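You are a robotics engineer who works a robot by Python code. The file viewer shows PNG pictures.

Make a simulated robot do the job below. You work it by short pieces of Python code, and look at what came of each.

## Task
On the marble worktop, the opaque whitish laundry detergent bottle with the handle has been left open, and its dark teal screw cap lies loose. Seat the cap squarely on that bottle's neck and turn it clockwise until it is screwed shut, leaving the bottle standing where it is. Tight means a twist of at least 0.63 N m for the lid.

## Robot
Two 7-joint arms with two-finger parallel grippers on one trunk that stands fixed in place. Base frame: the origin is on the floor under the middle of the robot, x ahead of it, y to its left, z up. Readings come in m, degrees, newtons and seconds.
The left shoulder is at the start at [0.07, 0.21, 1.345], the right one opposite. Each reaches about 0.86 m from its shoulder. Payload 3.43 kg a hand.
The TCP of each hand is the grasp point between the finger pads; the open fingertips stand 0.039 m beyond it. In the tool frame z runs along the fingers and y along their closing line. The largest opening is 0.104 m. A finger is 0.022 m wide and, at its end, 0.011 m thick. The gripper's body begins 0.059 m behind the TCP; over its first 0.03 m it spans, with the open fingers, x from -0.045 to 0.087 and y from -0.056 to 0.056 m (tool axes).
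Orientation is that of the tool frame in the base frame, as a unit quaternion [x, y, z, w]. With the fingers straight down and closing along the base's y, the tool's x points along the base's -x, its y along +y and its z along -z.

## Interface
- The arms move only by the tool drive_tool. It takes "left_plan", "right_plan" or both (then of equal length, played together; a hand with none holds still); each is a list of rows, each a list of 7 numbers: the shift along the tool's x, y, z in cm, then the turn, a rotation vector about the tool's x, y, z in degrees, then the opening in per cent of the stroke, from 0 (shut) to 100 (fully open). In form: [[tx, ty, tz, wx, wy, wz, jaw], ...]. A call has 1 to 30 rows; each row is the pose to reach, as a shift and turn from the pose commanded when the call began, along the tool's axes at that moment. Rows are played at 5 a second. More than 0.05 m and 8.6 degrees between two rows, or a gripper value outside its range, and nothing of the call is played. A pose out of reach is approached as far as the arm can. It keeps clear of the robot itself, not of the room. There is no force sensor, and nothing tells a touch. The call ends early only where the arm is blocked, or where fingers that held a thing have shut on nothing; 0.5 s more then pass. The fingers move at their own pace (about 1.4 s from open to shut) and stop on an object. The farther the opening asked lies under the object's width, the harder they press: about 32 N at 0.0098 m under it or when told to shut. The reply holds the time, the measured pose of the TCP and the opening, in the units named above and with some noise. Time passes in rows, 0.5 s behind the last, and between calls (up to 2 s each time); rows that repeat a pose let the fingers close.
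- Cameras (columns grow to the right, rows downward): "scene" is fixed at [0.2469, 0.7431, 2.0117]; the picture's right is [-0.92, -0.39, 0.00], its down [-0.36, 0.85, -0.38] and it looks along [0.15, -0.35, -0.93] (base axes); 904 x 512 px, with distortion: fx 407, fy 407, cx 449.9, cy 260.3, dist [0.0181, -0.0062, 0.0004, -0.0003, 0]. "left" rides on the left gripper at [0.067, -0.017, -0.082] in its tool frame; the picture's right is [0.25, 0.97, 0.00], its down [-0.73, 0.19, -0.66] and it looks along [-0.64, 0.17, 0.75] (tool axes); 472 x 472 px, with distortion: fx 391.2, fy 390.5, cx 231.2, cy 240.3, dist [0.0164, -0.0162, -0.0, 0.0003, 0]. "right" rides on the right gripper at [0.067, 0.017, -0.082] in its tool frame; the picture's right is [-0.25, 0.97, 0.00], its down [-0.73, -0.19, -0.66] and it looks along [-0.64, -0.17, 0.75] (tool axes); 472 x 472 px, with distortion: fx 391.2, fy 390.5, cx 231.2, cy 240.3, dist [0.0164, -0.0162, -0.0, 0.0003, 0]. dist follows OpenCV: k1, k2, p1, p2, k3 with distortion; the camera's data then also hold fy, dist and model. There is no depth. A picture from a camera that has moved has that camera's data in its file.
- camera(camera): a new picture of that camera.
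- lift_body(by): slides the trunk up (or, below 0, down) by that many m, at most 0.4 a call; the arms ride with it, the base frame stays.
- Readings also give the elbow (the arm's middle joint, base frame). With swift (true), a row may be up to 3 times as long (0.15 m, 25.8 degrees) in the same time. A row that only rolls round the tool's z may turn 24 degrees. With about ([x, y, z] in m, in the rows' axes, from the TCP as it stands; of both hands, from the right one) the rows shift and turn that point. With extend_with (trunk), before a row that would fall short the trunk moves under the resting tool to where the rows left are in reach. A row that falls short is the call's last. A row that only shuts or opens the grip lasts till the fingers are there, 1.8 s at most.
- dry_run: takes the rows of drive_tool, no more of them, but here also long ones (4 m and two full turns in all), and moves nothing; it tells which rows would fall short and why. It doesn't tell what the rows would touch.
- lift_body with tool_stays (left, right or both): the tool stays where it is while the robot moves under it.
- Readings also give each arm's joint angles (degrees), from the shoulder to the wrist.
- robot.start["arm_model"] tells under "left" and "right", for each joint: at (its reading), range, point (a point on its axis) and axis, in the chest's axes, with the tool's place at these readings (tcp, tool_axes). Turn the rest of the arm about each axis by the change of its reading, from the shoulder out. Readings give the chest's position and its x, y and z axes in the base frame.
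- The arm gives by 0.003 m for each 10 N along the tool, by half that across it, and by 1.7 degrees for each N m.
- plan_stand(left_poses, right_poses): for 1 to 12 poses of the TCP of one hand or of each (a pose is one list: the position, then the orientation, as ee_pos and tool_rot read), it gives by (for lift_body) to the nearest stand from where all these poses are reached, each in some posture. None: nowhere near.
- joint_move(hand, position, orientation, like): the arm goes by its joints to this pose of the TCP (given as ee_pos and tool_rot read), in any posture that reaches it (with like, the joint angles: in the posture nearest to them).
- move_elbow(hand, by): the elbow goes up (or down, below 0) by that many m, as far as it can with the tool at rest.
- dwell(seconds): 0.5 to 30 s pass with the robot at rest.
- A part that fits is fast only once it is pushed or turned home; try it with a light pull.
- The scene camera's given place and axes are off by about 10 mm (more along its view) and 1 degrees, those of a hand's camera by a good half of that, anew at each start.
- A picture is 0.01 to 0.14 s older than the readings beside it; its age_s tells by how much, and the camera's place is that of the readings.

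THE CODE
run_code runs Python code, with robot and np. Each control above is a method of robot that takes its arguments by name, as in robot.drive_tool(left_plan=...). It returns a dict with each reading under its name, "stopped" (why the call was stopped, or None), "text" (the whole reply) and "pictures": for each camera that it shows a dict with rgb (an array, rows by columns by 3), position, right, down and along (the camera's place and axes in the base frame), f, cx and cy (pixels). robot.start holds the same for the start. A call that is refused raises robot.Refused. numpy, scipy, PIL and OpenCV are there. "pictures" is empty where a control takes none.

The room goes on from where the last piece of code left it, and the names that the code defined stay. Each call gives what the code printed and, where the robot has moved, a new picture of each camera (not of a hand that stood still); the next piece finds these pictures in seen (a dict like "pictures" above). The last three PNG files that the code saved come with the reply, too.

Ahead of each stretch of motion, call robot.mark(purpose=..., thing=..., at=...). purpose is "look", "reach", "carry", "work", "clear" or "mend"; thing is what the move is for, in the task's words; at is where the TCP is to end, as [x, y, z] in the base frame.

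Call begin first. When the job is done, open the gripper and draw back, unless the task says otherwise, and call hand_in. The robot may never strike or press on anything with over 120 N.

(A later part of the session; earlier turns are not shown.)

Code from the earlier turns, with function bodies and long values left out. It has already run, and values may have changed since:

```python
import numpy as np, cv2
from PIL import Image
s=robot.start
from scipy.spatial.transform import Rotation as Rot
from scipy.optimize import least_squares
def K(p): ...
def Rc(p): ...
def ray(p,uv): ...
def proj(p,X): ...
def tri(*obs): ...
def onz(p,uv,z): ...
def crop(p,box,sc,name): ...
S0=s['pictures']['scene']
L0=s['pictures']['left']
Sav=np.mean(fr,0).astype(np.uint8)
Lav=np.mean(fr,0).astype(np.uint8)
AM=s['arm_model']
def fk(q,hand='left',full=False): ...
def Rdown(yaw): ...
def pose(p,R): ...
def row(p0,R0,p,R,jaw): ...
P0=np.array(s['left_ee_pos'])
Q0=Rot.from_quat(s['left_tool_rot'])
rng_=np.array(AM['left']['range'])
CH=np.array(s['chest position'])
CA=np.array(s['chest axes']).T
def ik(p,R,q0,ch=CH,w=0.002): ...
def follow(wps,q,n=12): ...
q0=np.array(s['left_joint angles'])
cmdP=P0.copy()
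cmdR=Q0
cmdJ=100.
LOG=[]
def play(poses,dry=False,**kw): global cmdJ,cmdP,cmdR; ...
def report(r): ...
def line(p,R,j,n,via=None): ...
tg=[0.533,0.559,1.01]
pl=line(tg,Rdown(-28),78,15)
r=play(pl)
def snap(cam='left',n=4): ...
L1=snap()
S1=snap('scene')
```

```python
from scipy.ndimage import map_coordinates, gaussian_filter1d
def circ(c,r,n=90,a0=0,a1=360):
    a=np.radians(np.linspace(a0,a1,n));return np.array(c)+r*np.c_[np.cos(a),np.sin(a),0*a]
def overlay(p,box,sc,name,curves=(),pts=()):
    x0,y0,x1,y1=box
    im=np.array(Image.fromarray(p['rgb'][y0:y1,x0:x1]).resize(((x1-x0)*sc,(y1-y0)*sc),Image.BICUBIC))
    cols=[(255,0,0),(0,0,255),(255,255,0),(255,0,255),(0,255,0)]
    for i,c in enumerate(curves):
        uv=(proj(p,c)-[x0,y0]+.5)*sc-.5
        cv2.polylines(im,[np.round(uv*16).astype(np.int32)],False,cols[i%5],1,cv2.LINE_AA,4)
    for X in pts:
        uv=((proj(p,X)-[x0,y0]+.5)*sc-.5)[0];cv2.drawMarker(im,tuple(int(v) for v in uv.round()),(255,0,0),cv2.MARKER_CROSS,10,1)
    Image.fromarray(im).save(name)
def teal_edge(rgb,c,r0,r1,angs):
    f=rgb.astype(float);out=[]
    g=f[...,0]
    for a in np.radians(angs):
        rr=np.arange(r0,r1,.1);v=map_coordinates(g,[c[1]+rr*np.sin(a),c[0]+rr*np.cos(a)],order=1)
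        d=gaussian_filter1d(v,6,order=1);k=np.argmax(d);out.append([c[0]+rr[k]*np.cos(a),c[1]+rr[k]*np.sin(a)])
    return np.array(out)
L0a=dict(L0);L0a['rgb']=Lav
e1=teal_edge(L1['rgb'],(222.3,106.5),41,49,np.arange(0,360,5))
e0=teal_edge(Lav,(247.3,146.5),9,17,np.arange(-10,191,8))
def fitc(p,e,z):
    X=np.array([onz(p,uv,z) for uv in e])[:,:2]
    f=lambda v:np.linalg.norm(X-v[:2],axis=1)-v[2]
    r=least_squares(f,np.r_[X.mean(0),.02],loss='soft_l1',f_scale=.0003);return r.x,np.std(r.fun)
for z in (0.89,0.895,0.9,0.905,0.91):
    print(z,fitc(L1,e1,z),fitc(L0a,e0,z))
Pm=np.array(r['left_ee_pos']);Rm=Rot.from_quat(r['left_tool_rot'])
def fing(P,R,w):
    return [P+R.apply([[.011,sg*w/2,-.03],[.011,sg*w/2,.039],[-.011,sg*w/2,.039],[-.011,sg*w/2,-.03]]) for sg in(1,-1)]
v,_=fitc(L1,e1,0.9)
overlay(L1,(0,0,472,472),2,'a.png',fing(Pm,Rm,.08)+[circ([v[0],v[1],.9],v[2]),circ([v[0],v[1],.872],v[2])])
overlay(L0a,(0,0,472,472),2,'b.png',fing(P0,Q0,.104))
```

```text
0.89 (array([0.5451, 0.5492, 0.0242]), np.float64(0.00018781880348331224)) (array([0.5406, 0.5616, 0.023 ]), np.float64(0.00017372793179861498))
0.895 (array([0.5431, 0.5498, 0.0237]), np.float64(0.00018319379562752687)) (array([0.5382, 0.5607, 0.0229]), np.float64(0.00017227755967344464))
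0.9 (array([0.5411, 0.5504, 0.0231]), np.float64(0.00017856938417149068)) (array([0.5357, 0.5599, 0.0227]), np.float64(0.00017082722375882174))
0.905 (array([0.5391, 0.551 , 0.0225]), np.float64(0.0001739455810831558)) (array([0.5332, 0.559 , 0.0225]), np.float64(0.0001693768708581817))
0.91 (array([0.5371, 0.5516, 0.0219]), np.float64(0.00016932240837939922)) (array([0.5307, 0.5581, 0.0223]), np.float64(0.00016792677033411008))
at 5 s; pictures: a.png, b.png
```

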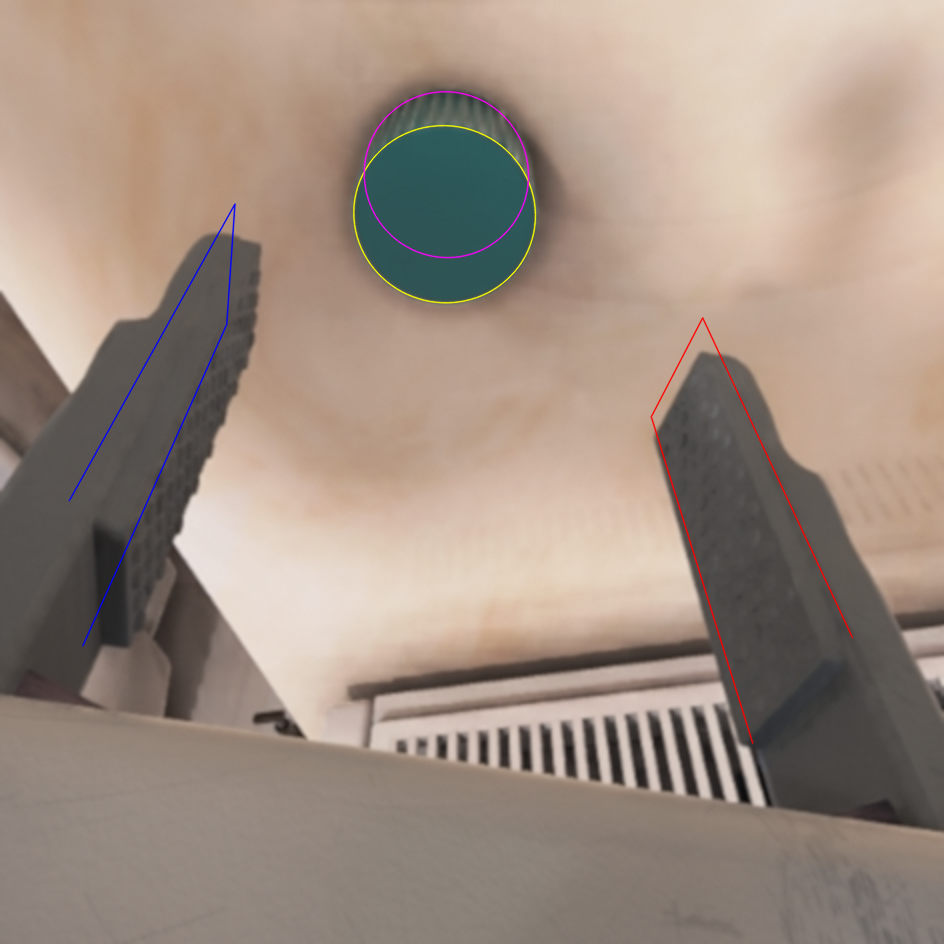

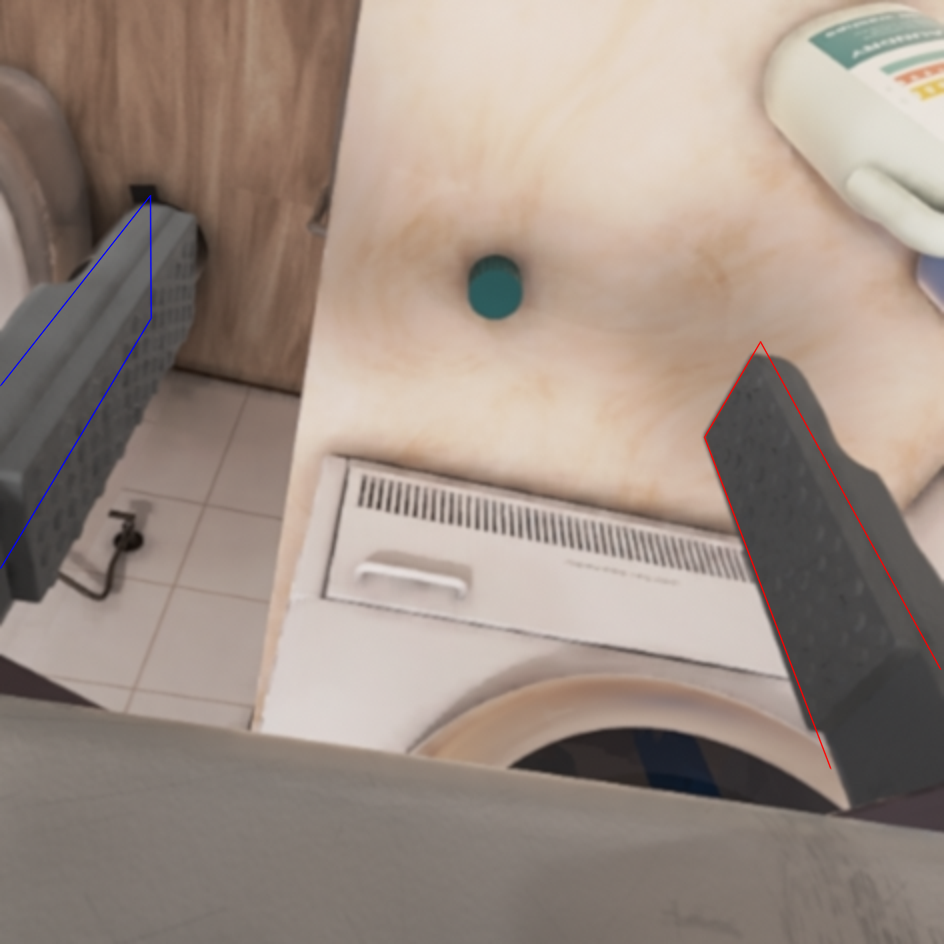

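```python
def gridcrop(p,box,sc,step=10,gain=False):
    x0,y0,x1,y1=box
    a=(p['rgb'] if isinstance(p,dict) else p)[y0:y1,x0:x1]
    if gain: a=(255*(a/255.)**gain).astype(np.uint8)
    im=np.array(Image.fromarray(a).resize(((x1-x0)*sc,(y1-y0)*sc),Image.BICUBIC))
    for x in range((x0//step+1)*step,x1,step):
        u=int((x-x0+.5)*sc);cv2.putText(im,str(x),(u-10,10),0,.35,(255,0,0),1)
        for y in range((y0//step+1)*step,y1,step):
            v=int((y-y0+.5)*sc);cv2.circle(im,(u,v),1,(255,0,0),-1)
    for y in range((y0//step+1)*step,y1,step):
        cv2.putText(im,str(y),(0,int((y-y0+.5)*sc)+4),0,.35,(255,0,0),1)
    return im
def sheet(ims,name,cols=2):
    rows=[np.hstack(ims[i:i+cols]) for i in range(0,len(ims),cols)];Image.fromarray(np.vstack(rows)).save(name)
sheet([gridcrop(L0a,(50,90,130,170),7,gain=.7),gridcrop(L0a,(335,160,415,240),7,gain=.7),gridcrop(L1,(80,105,160,185),7,gain=.7),gridcrop(L1,(310,160,390,240),7,gain=.7)],'a.png')
sheet([gridcrop(L0a,(0,228,80,308),7,gain=.6),gridcrop(L0a,(392,305,472,385),7,gain=.6),gridcrop(L1,(25,250,105,330),7,gain=.6),gridcrop(L1,(360,310,440,390),7,gain=.6)],'b.png')
S0a=dict(S0);S0a['rgb']=Sav
sheet([gridcrop(L0a,(145,215,255,325),5),gridcrop(L1,(150,300,260,410),5),gridcrop(S0a,(280,235,335,290),10,5),gridcrop(S0a,(435,240,490,295),10,5)],'c.png')
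```

```text
at 5 s; pictures: a.png, b.png, c.png
```

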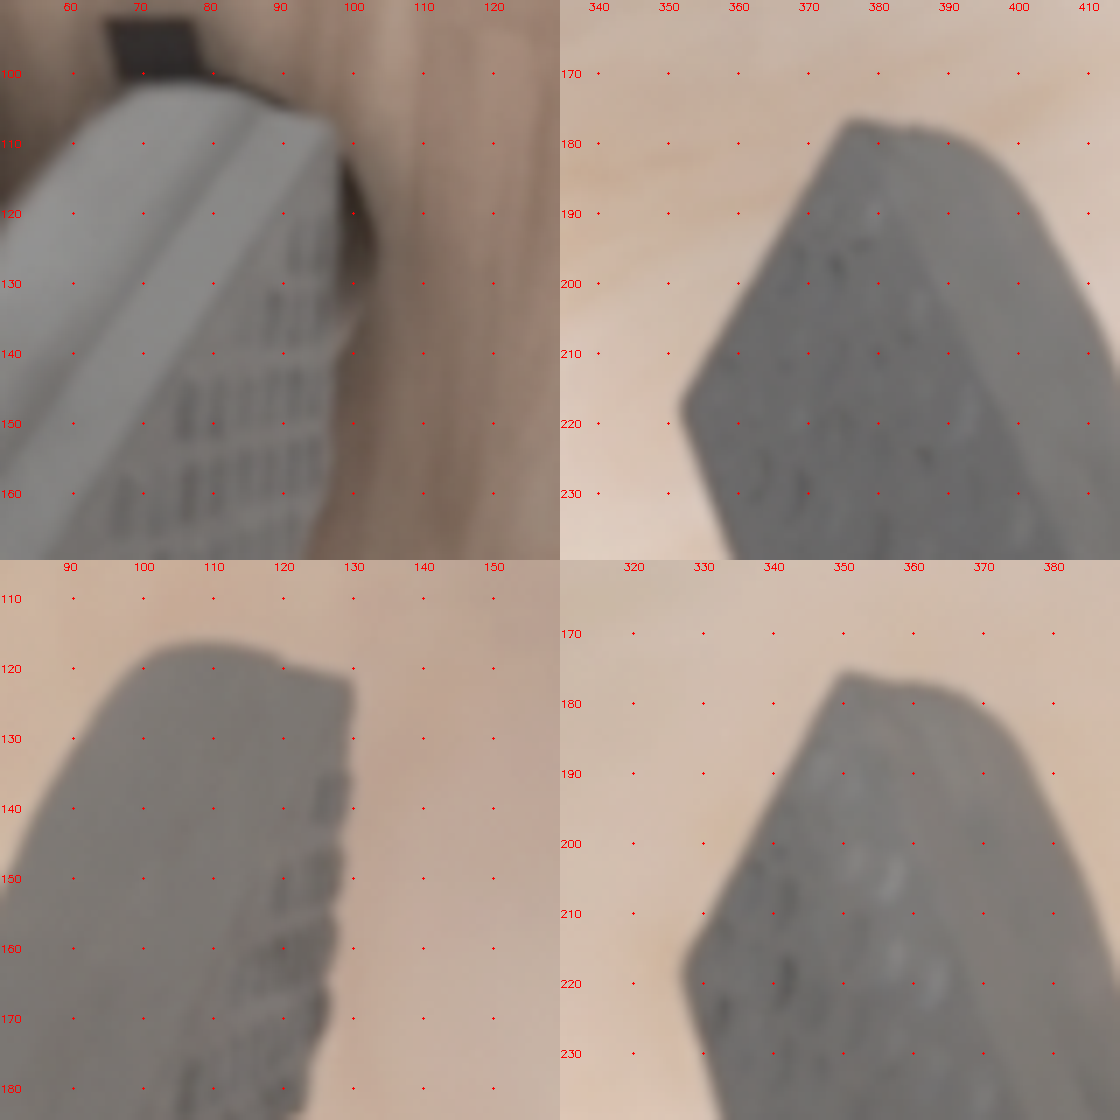

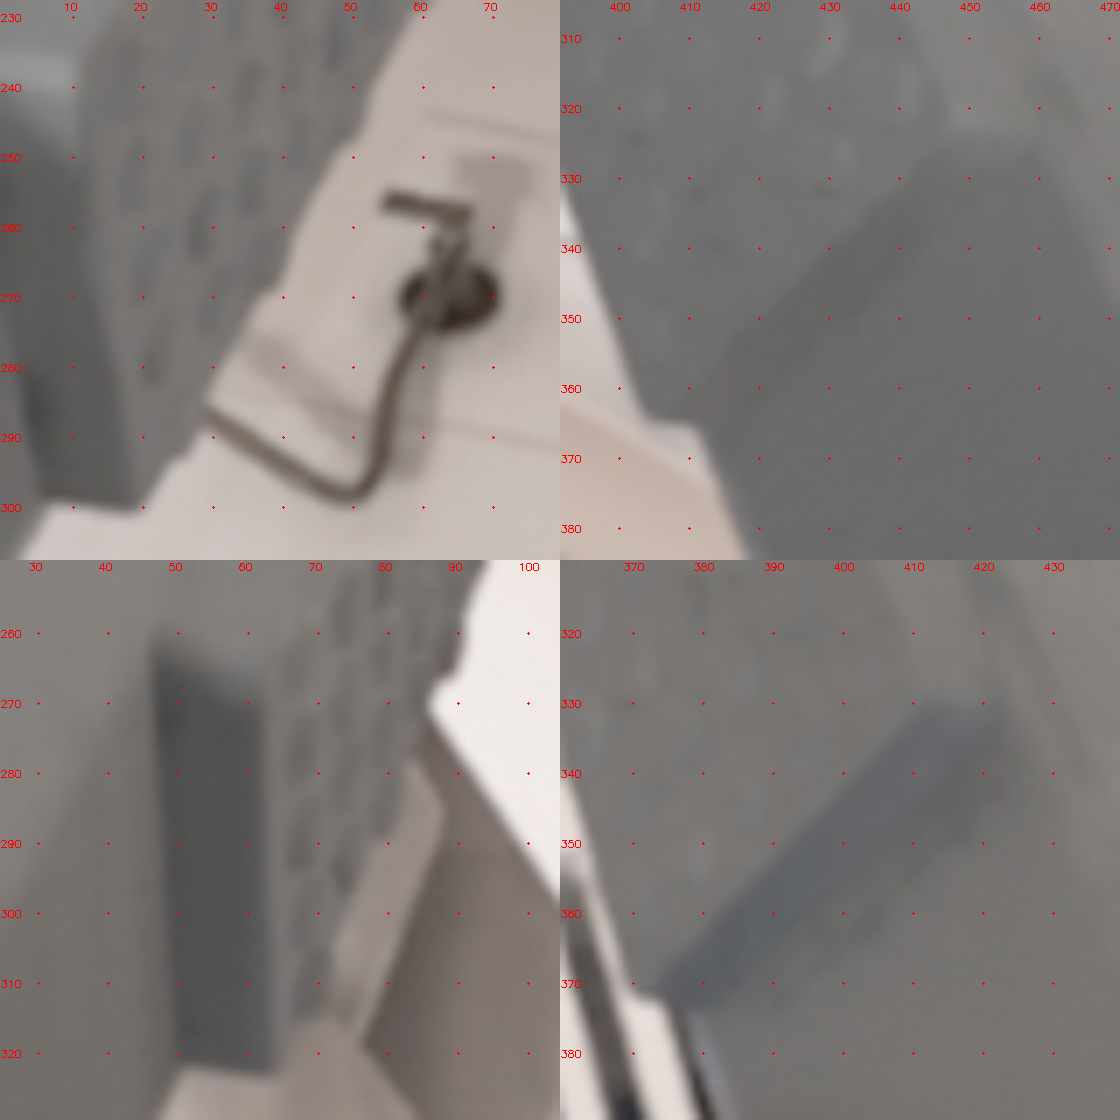

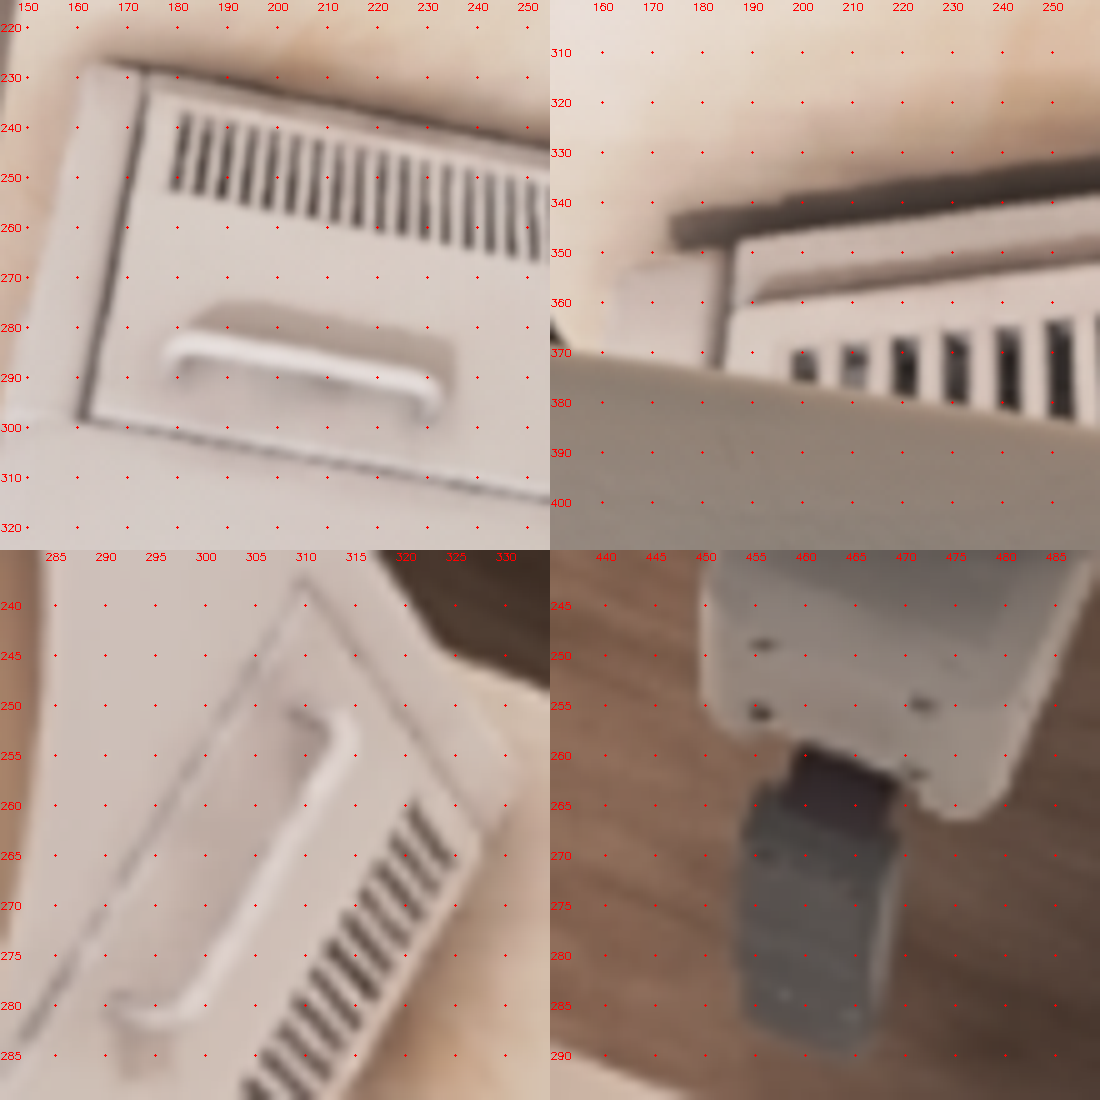

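```python
def toolcam(p,P,R):
    q=dict(p);q['position']=R.inv().apply(p['position']-P)
    for k in('right','down','along'): q[k]=R.inv().apply(p[k])
    return q
TC=toolcam(r['pictures']['left'] if r['pictures'] else L1,Pm,Rm);TC0=toolcam(L0,P0,Q0)
print(r['pictures'].keys(),[TC[k] for k in('position','right','down','along')],[TC0[k] for k in('position','right','down','along')])
def adj(p,v):
    q=dict(p);M=Rc(p);q['position']=p['position']+M.T@v[:3]
    M2=(M.T@Rot.from_rotvec(v[3:6]).as_matrix()).T
    q['right'],q['down'],q['along']=M2;return q
# (width index, side, tip?, near?) -> uv, sigma
W=[.104,.080]
pads=[(0,-1,1,1,(97.7,107.0),.8),(0,-1,1,-1,(97,156),3),(0,-1,0,1,(10.5,243),3),(0,-1,0,-1,(19.5,301.2),.8),(0,1,1,1,(375.5,175.8),.8),(0,1,1,-1,(351.3,217.7),.8),(0,1,0,1,(447,324),2),(0,1,0,-1,(403.3,364.3),.8),
(1,-1,1,1,(130.3,121.7),.8),(1,-1,0,1,(62,266),3),(1,-1,0,-1,(64.5,323.5),.8),(1,1,1,1,(349.7,174.8),.8),(1,1,1,-1,(326.5,218.3),.8),(1,1,0,1,(412,329),2),(1,1,0,-1,(369.3,371.7),.8)]
feats=[[(L0a,0,(182,237.2)),(L1,0,(200.2,369.6)),(S0a,1,(324.8,265.7))],[(L0a,0,(203.8,241.2)),(L1,0,(251.2,363.4))],[(L0a,0,(161.3,298)),(S0a,1,(309.8,237))]]
def onzs(p,e,z):
    n=cv2.undistortPoints(np.array(e,float)[:,None],K(p),np.array(p['dist'],float))[:,0]
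    d=np.c_[n,np.ones(len(n))]@Rc(p);return p['position']+d*((z-p['position'][2])/d[:,2])[:,None]
def res(x):
    h,sv=x[:6],x[6:12];a,zt,Lp,g0,g1,dz,tl=x[12:19];c=x[19:22];rad=x[22];F=x[23:].reshape(-1,3)
    o=[h[:3]/[.004,.004,.007],h[3:]/np.radians(.45),sv[:3]/[.007,.007,.014],sv[3:]/np.radians(.8),[(a-.0105)/.001,(zt-.039)/.001,g0/.002,(g1-g0)/.001,dz/.02,tl/.001]]
    T=adj(TC0,h)
    for wi,sg,tip,near,uv,sig in pads:
        X=[near*a,sg*(W[wi]/2+(g0,g1)[wi]+tl*(tip-.5)),zt-(1-tip)*Lp+dz*wi]
        o.append((proj(T,X)[0]-uv)/sig)
    for X,f in zip(F,feats):
        for p,k,uv in f:o.append((proj(adj(p,(h,sv)[k]),X)[0]-uv)/.8)
    for p,e,sg in((L1,e1,.0012),(L0a,e0,.003)):
        o.append((np.linalg.norm(onzs(adj(p,h),e,c[2])-c,axis=1)-rad)/sg)
    o.append((proj(adj(S0a,sv),c)[0]-(379.9,317.5))/.5)
    return np.concatenate([np.ravel(v) for v in o])
x0=np.r_[np.zeros(12),.011,.039,.06,0,0,0,0,.54,.55,.9,.023,np.ravel([tri(*[(p,uv) for p,k,uv in f])[0] for f in feats])]
sol=least_squares(res,x0,x_scale=.01);x=sol.x;sd=np.sqrt(np.diag(np.linalg.inv(sol.jac.T@sol.jac)))
print('cost',sol.cost);print('hand',x[:3],np.degrees(x[3:6]),sd[:6]);print('scene',x[6:9],np.degrees(x[9:12]));print('fing',x[12:19],sd[12:19]);print('cap',x[19:23],sd[19:23]);print(x[23:].reshape(-1,3));print(sol.fun[:65].round(1))
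```

```text
dict_keys([]) [array([ 0.0663, -0.0177, -0.0824]), array([ 0.2518,  0.9678, -0.0025]), array([-0.7302,  0.1882, -0.6568]), array([-0.6352,  0.1672,  0.754 ])] [array([ 0.0679, -0.0168, -0.0814]), array([ 0.2501,  0.9682, -0.0003]), array([-0.7298,  0.1882, -0.6573]), array([-0.6363,  0.1645,  0.7536])]
cost 8.91609082157034
hand [-0.0014  0.0001 -0.011 ] [-0.2697 -0.5086 -0.6247] [0.0004 0.0009 0.0035 0.0016 0.0027 0.0016]
scene [ 0.0008 -0.0017  0.0033] [ 0.4662  0.1447 -0.3649]
fing [ 0.0103  0.0392  0.068  -0.0002  0.     -0.0042  0.    ] [0.0003 0.001  0.0016 0.0012 0.001  0.0002 0.0002]
cap [0.531  0.549  0.9163 0.0222] [0.0022 0.0008 0.0051 0.0006]
[[0.7407 0.4782 0.9282]
 [0.7409 0.5217 0.9276]
 [0.7421 0.4624 1.0853]]
[-0.4  0.  -1.6 -0.6 -1.1 -1.4  0.1 -0.2  0.2  0.6  0.2 -0.5 -0.2  0.2
 -0.1  0.2 -0.2  0.   0.1  0.8 -0.3  1.2 -0.  -1.1  0.2  0.1  0.4  0.2
  0.1 -0.6  0.3 -1.1  0.1  0.3  0.  -0.1  0.1 -0.4 -0.4  0.1 -0.1  0.3
  0.1 -0.8 -0.6 -0.5 -0.2  0.5 -0.5 -0.7  0.2  0.2 -0.2  0.3 -0.2 -0.3
  0.1  0.1 -0.   0.   0.   0.1 -0.1 -0.1 -0.1]
at 5 s; pictures: none, as the robot has not moved
```

```python
cmdP=np.array([.530,.5577,1.0118])
tg=[0.531,0.549,0.957]
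robot.mark(purpose='reach',thing='dark teal screw cap',at=tg)
r=play(line(tg,Rdown(-28),60,5))
L2=snap();print(L2['position'])
sheet([gridcrop(L2,(110,110,190,190),7,gain=.7),gridcrop(L2,(290,155,370,235),7,gain=.7),gridcrop(L2,(65,270,145,350),7,gain=.6),gridcrop(L2,(330,310,410,390),7,gain=.6)],'a.png')
Image.fromarray(gridcrop(L2,(130,70,330,270),5)).save('b.png')
```

```text
t 5.8 stopped None pos [0.5333, 0.5473, 0.9564] err mm [ 2.3 -1.7 -0.6] rot err [ 0.19  0.31 -0.13] w 0.0619 q [91.9, 25.4, 136.7, 50.4, 50.4, 29.5, 155.9] chest [0.0058, 0.0021, 1.3426]
[0.4651 0.5637 1.039 ]
at 6 s; pictures: scene, left, a.png, b.png
```

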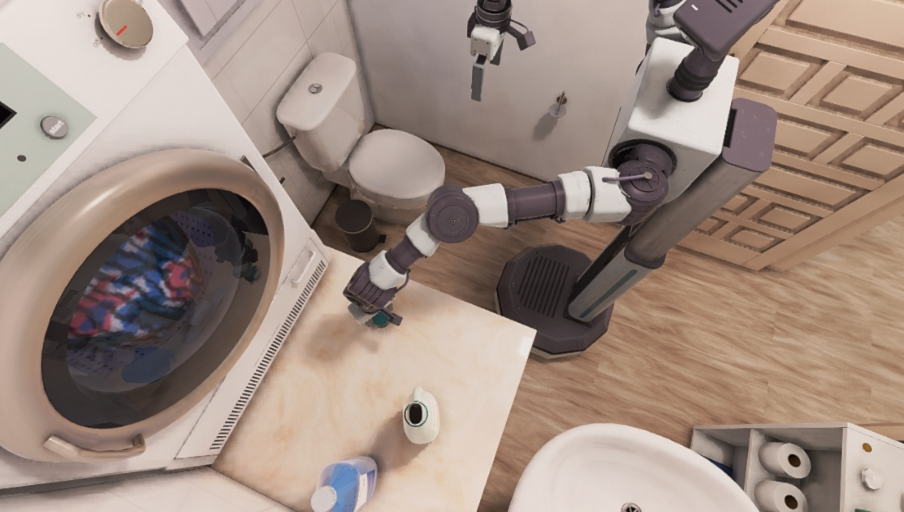

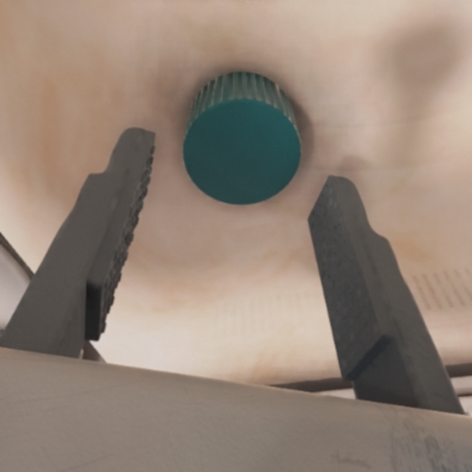

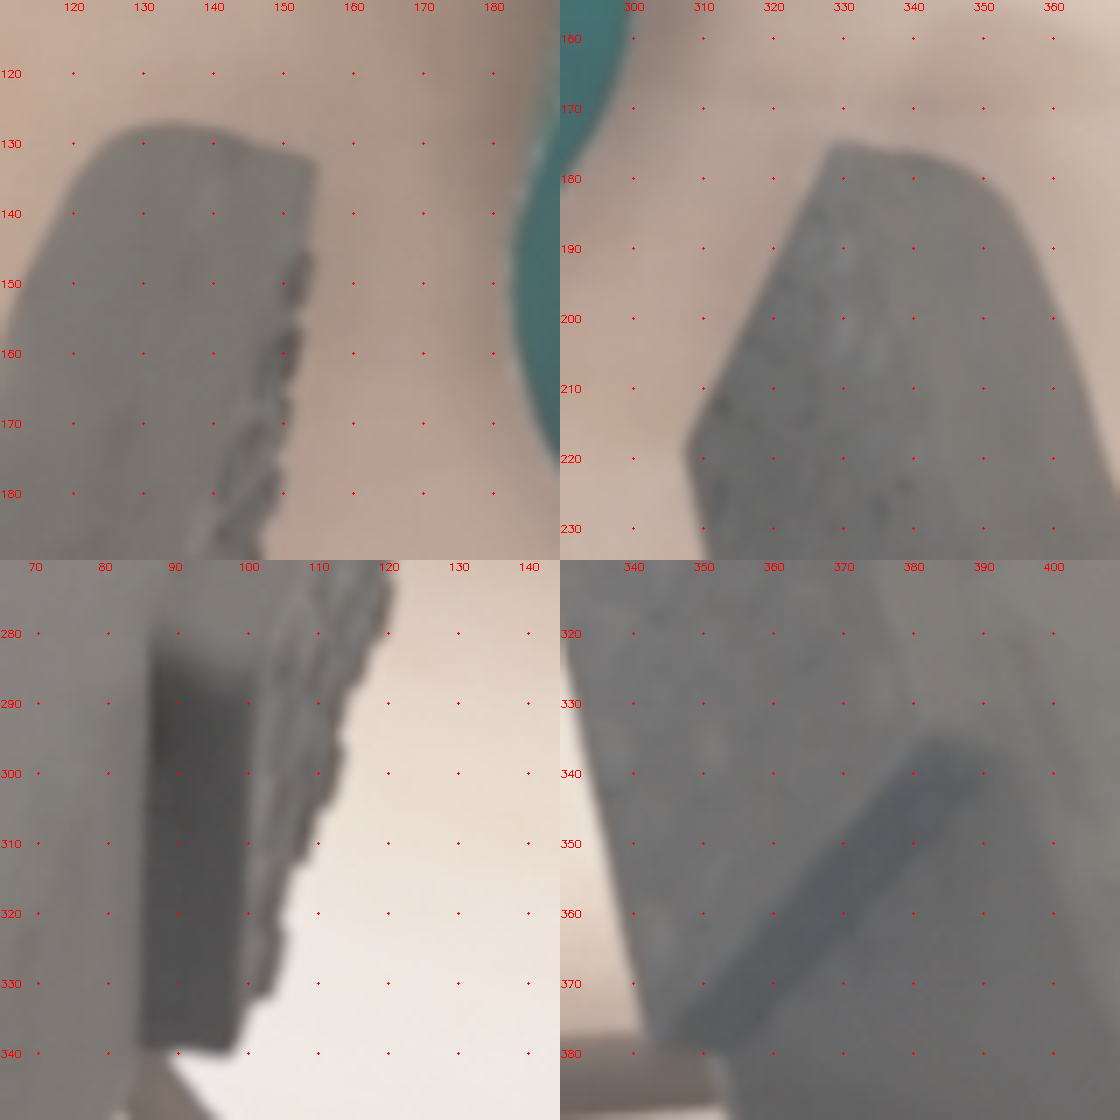

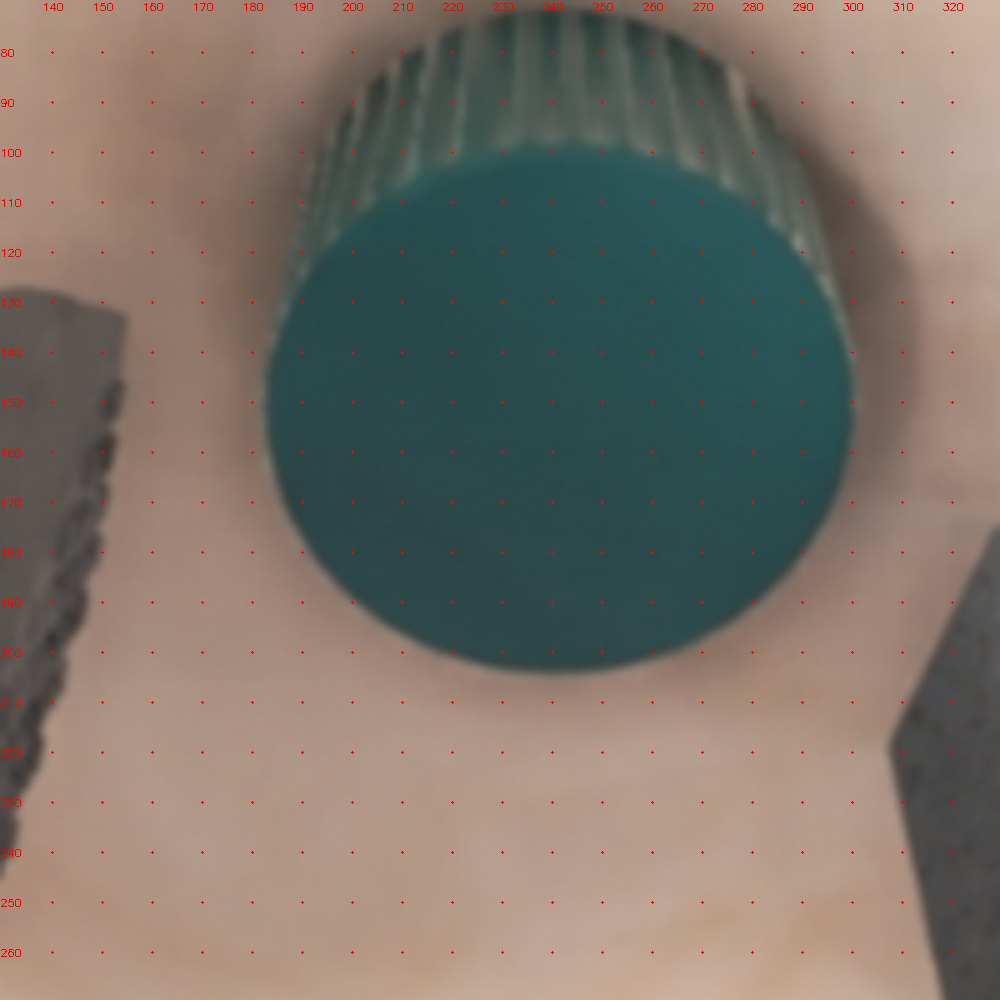

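```python
def edge_along(p,uvs,hw=4,ch=0,sign=1,sm=6):
    g=p['rgb'].astype(float)[...,ch];uvs=np.array(uvs);t=np.gradient(uvs,axis=0);n=np.c_[t[:,1],-t[:,0]];n/=np.linalg.norm(n,axis=1)[:,None]
    if np.sum(n*(uvs-uvs.mean(0)))<0:n=-n
    out=[];ss=np.arange(-hw,hw,.1)
    for u,m in zip(uvs,n):
        v=map_coordinates(g,[u[1]+ss*m[1],u[0]+ss*m[0]],order=1);k=np.argmax(sign*gaussian_filter1d(v,sm,order=1));out.append(u+ss[k]*m)
    return np.array(out)
a=np.radians(np.arange(0,360,5))
e2=edge_along(L2,np.c_[241.3+59*np.cos(a),151+53*np.sin(a)])
W=[.104,.080,.062]
pads+= [(2,-1,1,1,(155,132.3),.8),(2,-1,0,1,(101,284),3),(2,-1,0,-1,(97.7,341.3),.8),(2,1,1,1,(328.5,174.2),.8),(2,1,1,-1,(307,219),.8),(2,1,0,1,(382,334),2),(2,1,0,-1,(342,378.5),1.2)]
TCn=dict(TC0)
for k in('position','right','down','along'): TCn[k]=(TC0[k]+TC[k])/2
def res(x):
    h,sv=x[:6],x[6:12];a,zt,Lp,g0,g1,g2,dz1,dz2=x[12:20];c=x[20:23];rad=x[23];N=x[24:42].reshape(3,6);F=x[42:].reshape(-1,3)
    o=[h[:3]/[.004,.004,.008],h[3:]/np.radians(.45),sv[:3]/[.007,.007,.014],sv[3:]/np.radians(.8),[(a-.0105)/.001,(zt-.039)/.001,g0/.002,(g1-g0)/.0005,(g2-g0)/.0005],N[:,:3]/.0004,N[:,3:]/np.radians(.07)]
    T=adj(TCn,h)
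    cams={id(L0a):adj(adj(L0a,h),N[0]),id(L1):adj(adj(L1,h),N[1]),id(L2):adj(adj(L2,h),N[2]),id(S0a):adj(S0a,sv)}
    for wi,sg,tip,near,uv,sig in pads:
        X=[near*a,sg*(W[wi]/2+(g0,g1,g2)[wi]),zt-(1-tip)*Lp+(0,dz1,dz2)[wi]]
        o.append((proj(T,X)[0]-uv)/sig)
    for X,f in zip(F,feats):
        for p,k,uv in f:o.append((proj(cams[id(p)],X)[0]-uv)/.8)
    for p,e,sg in((L1,e1,.0007),(L2,e2,.0006),(L0a,e0,.002)):
        o.append((np.linalg.norm(onzs(cams[id(p)],e,c[2])-c,axis=1)-rad)/sg)
    o.append((proj(cams[id(S0a)],c)[0]-(379.9,317.5))/.5)
    return np.concatenate([np.ravel(v) for v in o])
x0=np.r_[x[:15],0,0,0,0,0,x[19:23],np.zeros(18),x[23:]]
sol=least_squares(res,x0,x_scale=.01);y=sol.x;sd=np.sqrt(np.diag(np.linalg.inv(sol.jac.T@sol.jac)))
print('cost',sol.cost);print('hand',y[:3],np.degrees(y[3:6]),sd[:6]);print('scene',y[6:9],np.degrees(y[9:12]));print('fing',y[12:20],sd[12:20]);print('cap',y[20:24],sd[20:24]);print(y[24:42].reshape(3,6))
HC=y[:6].copy();SV=y[6:12].copy();c=y[20:23];rad=y[23]
L2c=adj(adj(L2,HC),y[36:42])
overlay(L2c,(150,50,330,230),5,'a.png',[circ(c,rad),circ(c-[0,0,.026],rad),circ(c-[0,0,.029],rad)])
```

```text
cost 12.96192039694817
hand [-0.001  -0.0003 -0.0126] [-0.2248 -0.5057 -0.6222] [0.0003 0.0008 0.0026 0.0018 0.0021 0.0014]
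scene [ 0.0012 -0.0016 -0.0001] [ 0.4164  0.1742 -0.2908]
fing [ 0.0105  0.0391  0.0687  0.0004  0.0004  0.0006 -0.0043 -0.0077] [0.0002 0.001  0.0012 0.0009 0.0007 0.0006 0.0002 0.0002]
cap [0.5313 0.5494 0.9118 0.0228] [0.0016 0.0005 0.0031 0.0003]
[[-0.0001  0.      0.     -0.0002 -0.0004 -0.    ]
 [ 0.0001 -0.0004 -0.0002  0.0008  0.0003  0.0001]
 [-0.0001  0.0003  0.0001 -0.0004 -0.0001 -0.    ]]
at 6 s; pictures: a.png
```

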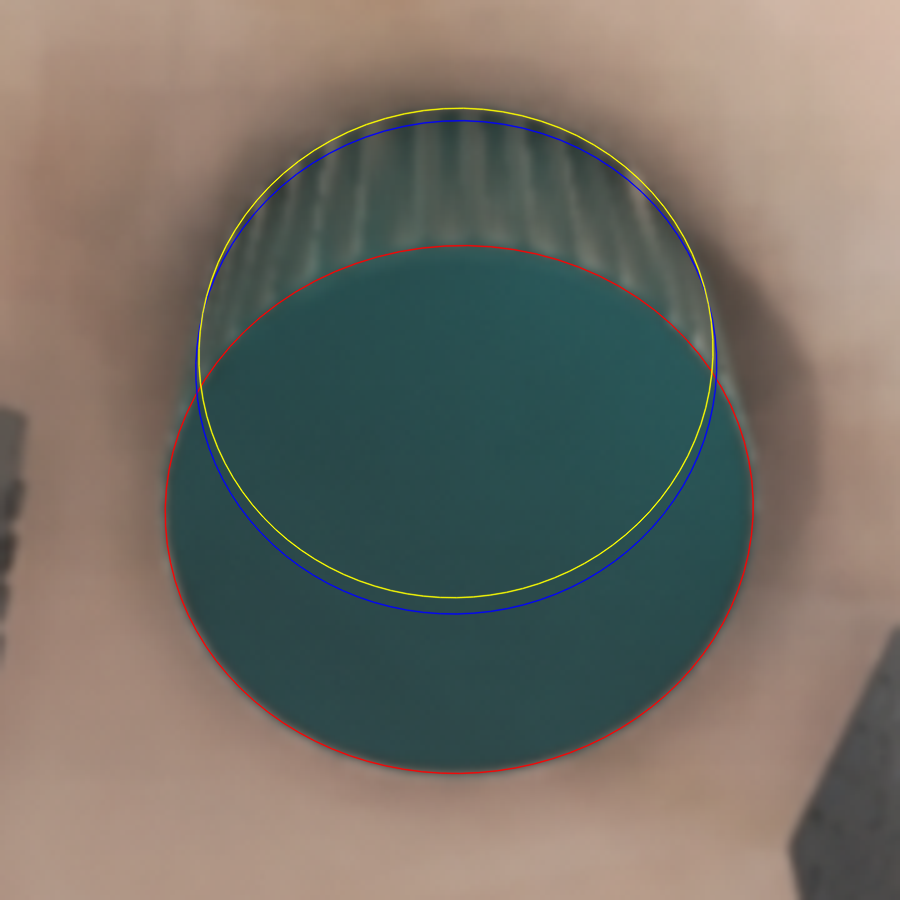

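```python
tg=[0.5305,0.5505,0.9185]
robot.mark(purpose='reach',thing='dark teal screw cap',at=tg)
r=play(line(tg,Rdown(-28),54,4))
L3=snap();print(L3['position'])
TCc=adj(TCn,HC)
def cap_in_tool(L,guess=(0,0,.007),hw=8):
    T=dict(TCc);T['rgb']=L['rgb'];g=np.array(guess,float)
    for h in(hw,3):
        cc=np.vstack([circ(g,rad,73)[:-1]]);e=edge_along(T,proj(T,cc),hw=h)
        ang=np.arange(0,360,5);e=e[np.abs(np.cos(np.radians(ang)))>.5]
        f=lambda v:np.linalg.norm(onzs(T,e,v[2])-v,axis=1)-rad
        so=least_squares(f,g,loss='soft_l1',f_scale=.0002,x_scale=.001);g=so.x
    return g,np.median(np.abs(so.fun)),T
g,e,T=cap_in_tool(L3);print(g,e)
overlay(T,(120,90,360,330),4,'a.png',[circ(g,rad),circ(g+[0,0,.028],rad),circ([0,0,g[2]],rad)])
```

```text
t 7.0 stopped None pos [0.5317, 0.551, 0.9199] err mm [1.2 0.5 1.4] rot err [ 0.31 -0.19 -0.13] w 0.0566 q [85.9, 27.8, 141.4, 43.6, 48.1, 30.1, 156.6] chest [0.0057, 0.0041, 1.3444]
[0.4639 0.5679 1.0001]
[ 0.     -0.0016  0.0059] 7.386280121974079e-05
at 7 s; pictures: scene, left, a.png
```

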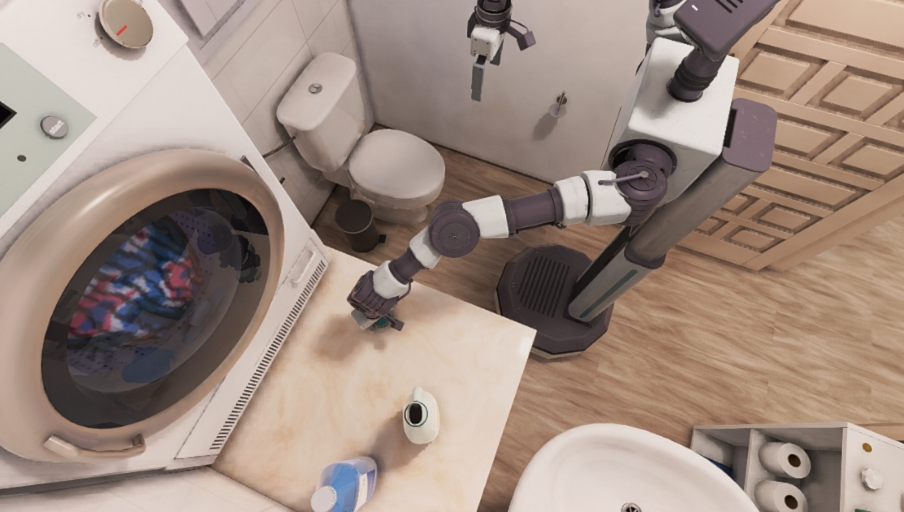

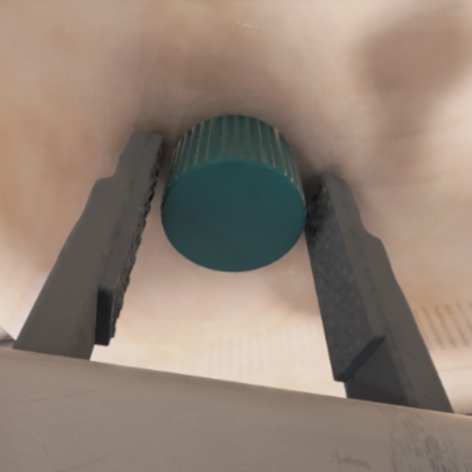

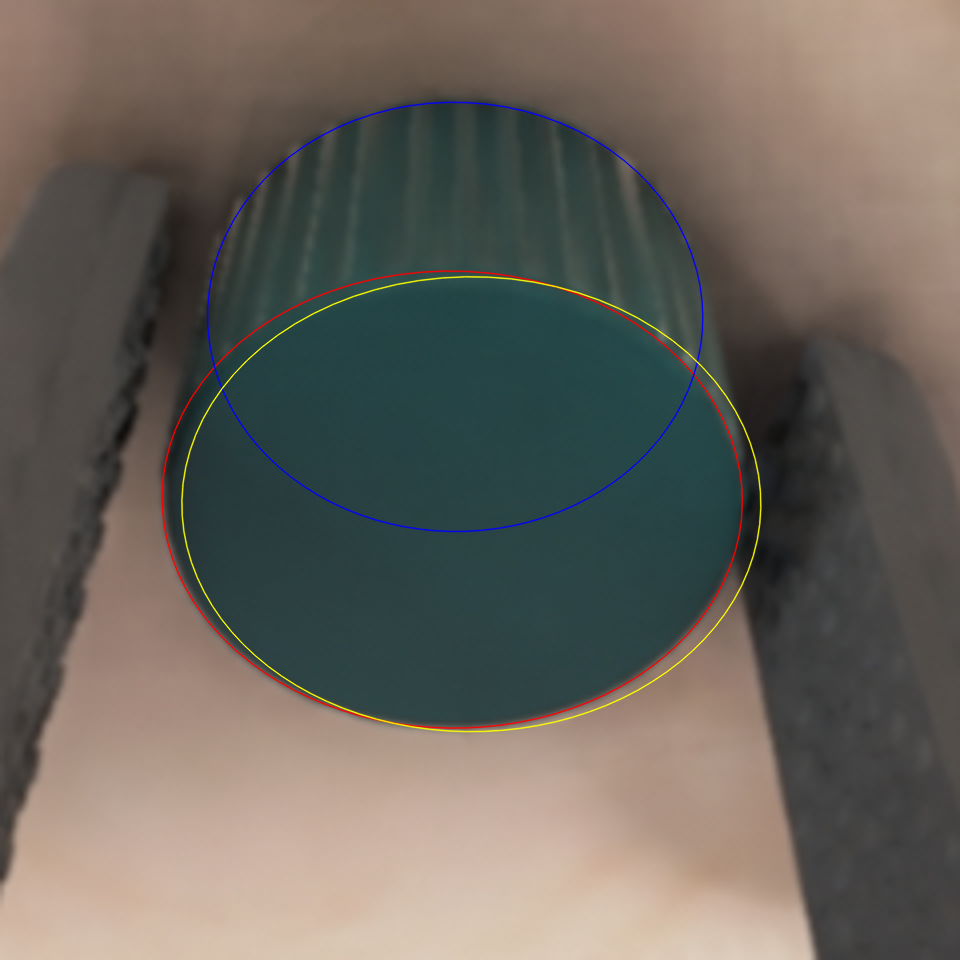

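```python
robot.mark(purpose='reach',thing='dark teal screw cap',at=[float(v) for v in cmdP])
r=play([(cmdP,cmdR,0)])
L4=snap();g,e,T=cap_in_tool(L4);print(g,e)
overlay(T,(120,90,360,330),4,'a.png',[circ(g,rad),circ(g+[0,0,.028],rad),circ([0,0,g[2]],rad)])
Sc=adj(S0a,SV);L0c=adj(L0a,HC)
for z in(1.1,1.14,1.18): print(z,onz(Sc,(415.7,413.4),z),np.linalg.norm(onz(Sc,(403.8,413.4),z)-onz(Sc,(427.7,413.4),z)))
print('handle low',tri((Sc,(417.5,388)),(L0c,(430,92))))
tg=[0.335,0.68,1.285]
pl=line(tg,Rdown(-2),0,18,via=[[0.53,0.55,1.12],[0.45,0.6,1.285]])
print(play(pl+[([.32,.74,1.25],Rdown(5),0),([.32,.74,1.15],Rdown(10),0)],dry=True))
```

```text
t 8.3 stopped None pos [0.5318, 0.551, 0.9202] err mm [1.3 0.5 1.7] rot err [ 0.22 -0.06 -0.13] w 0.0456 q [85.8, 28.1, 141.8, 43.1, 48.1, 30.6, 156.7] chest [0.0055, 0.0037, 1.3444]
[0.0003 0.0002 0.0061] 0.00010159449996099967
1.1 [0.3212 0.737  1.1   ] 0.05000306437835123
1.14 [0.3179 0.7372 1.14  ] 0.04781087275670496
1.18 [0.3146 0.7373 1.18  ] 0.04561868113505878
handle low (array([0.3368, 0.6893, 1.0843]), [0.0037849220468521073, 0.0037849220468520114])
every row is in reach
at 8 s; pictures: scene, left, a.png
```

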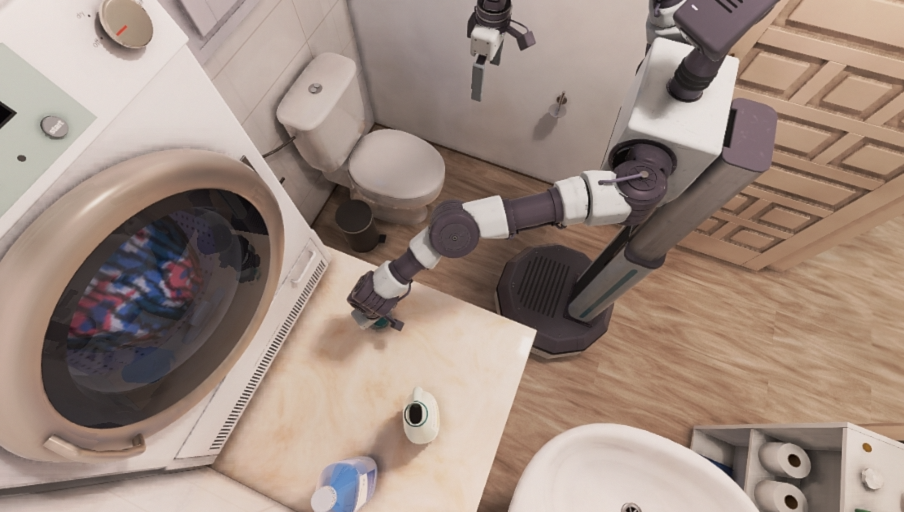

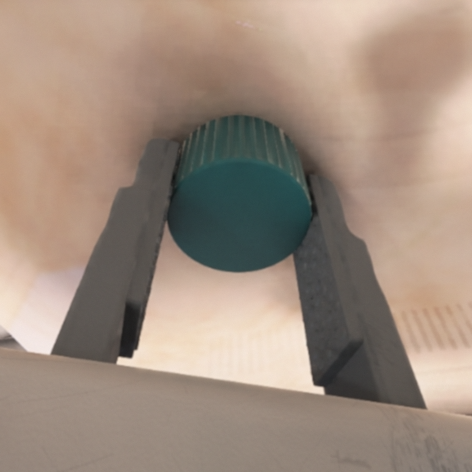

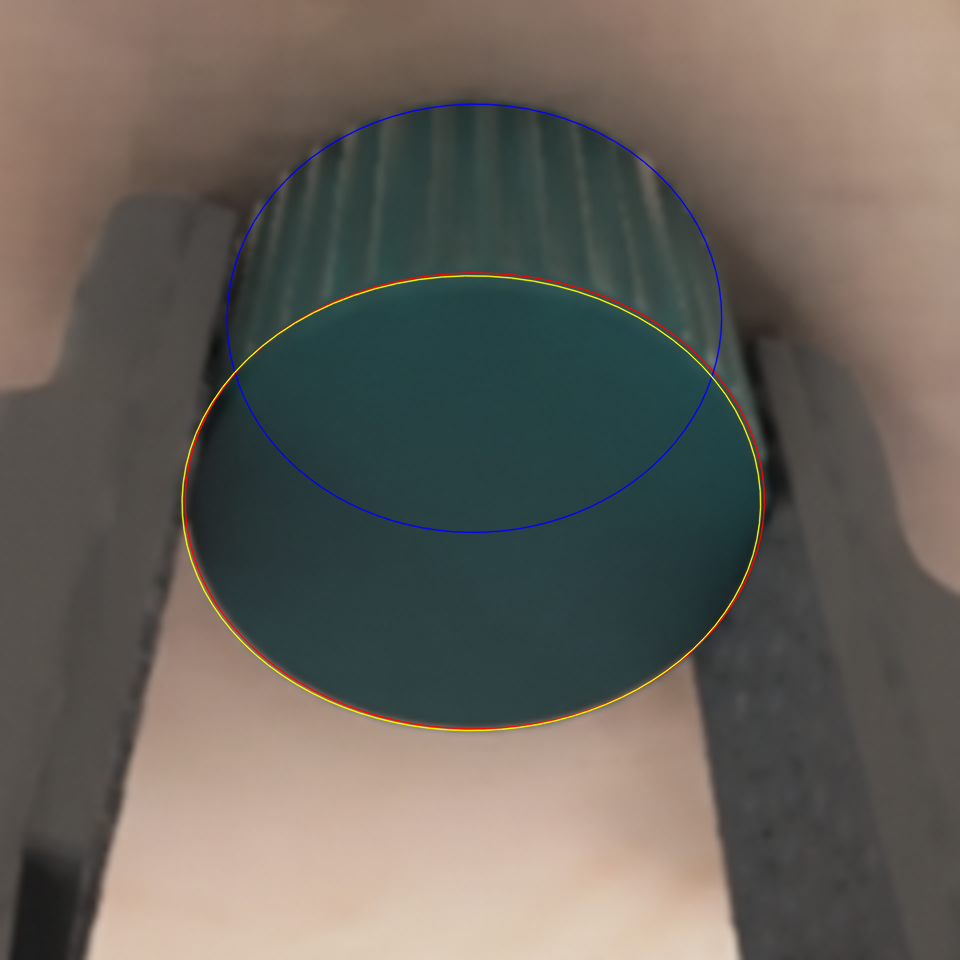

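```python
tg=[0.328,0.68,1.30]
pl=line(tg,Rdown(-2),0,18,via=[[0.53,0.55,1.12],[0.45,0.6,1.30]])
d=play(pl,dry=True);print(d)
if d.startswith('every'):
    robot.mark(purpose='carry',thing='dark teal screw cap',at=tg)
    r=play(pl);print([l for l in r['text'].split('\n') if 'allow' in l])
    L5=snap();g,e,T=cap_in_tool(L5);print(g,e,L5['position'])
    Image.fromarray(gridcrop(L5,(240,0,440,200),5)).save('a.png')
```

```text
every row is in reach
t 12.4 stopped None pos [0.3286, 0.6797, 1.2983] err mm [ 0.6 -0.3 -1.7] rot err [ 0.23 -0.12  0.05] w 0.0456 q [147.1, 33.1, 104.9, 68.6, 54.5, 59.9, 152.3] chest [0.0045, 0.0037, 1.344]
["left joints allow a turn about the tool's z of: [340.0, -80.0]"]
[0.0006 0.0001 0.0057] 0.00012582186462020695 [0.2618 0.6655 1.3804]
at 12 s; pictures: scene, left, a.png
```

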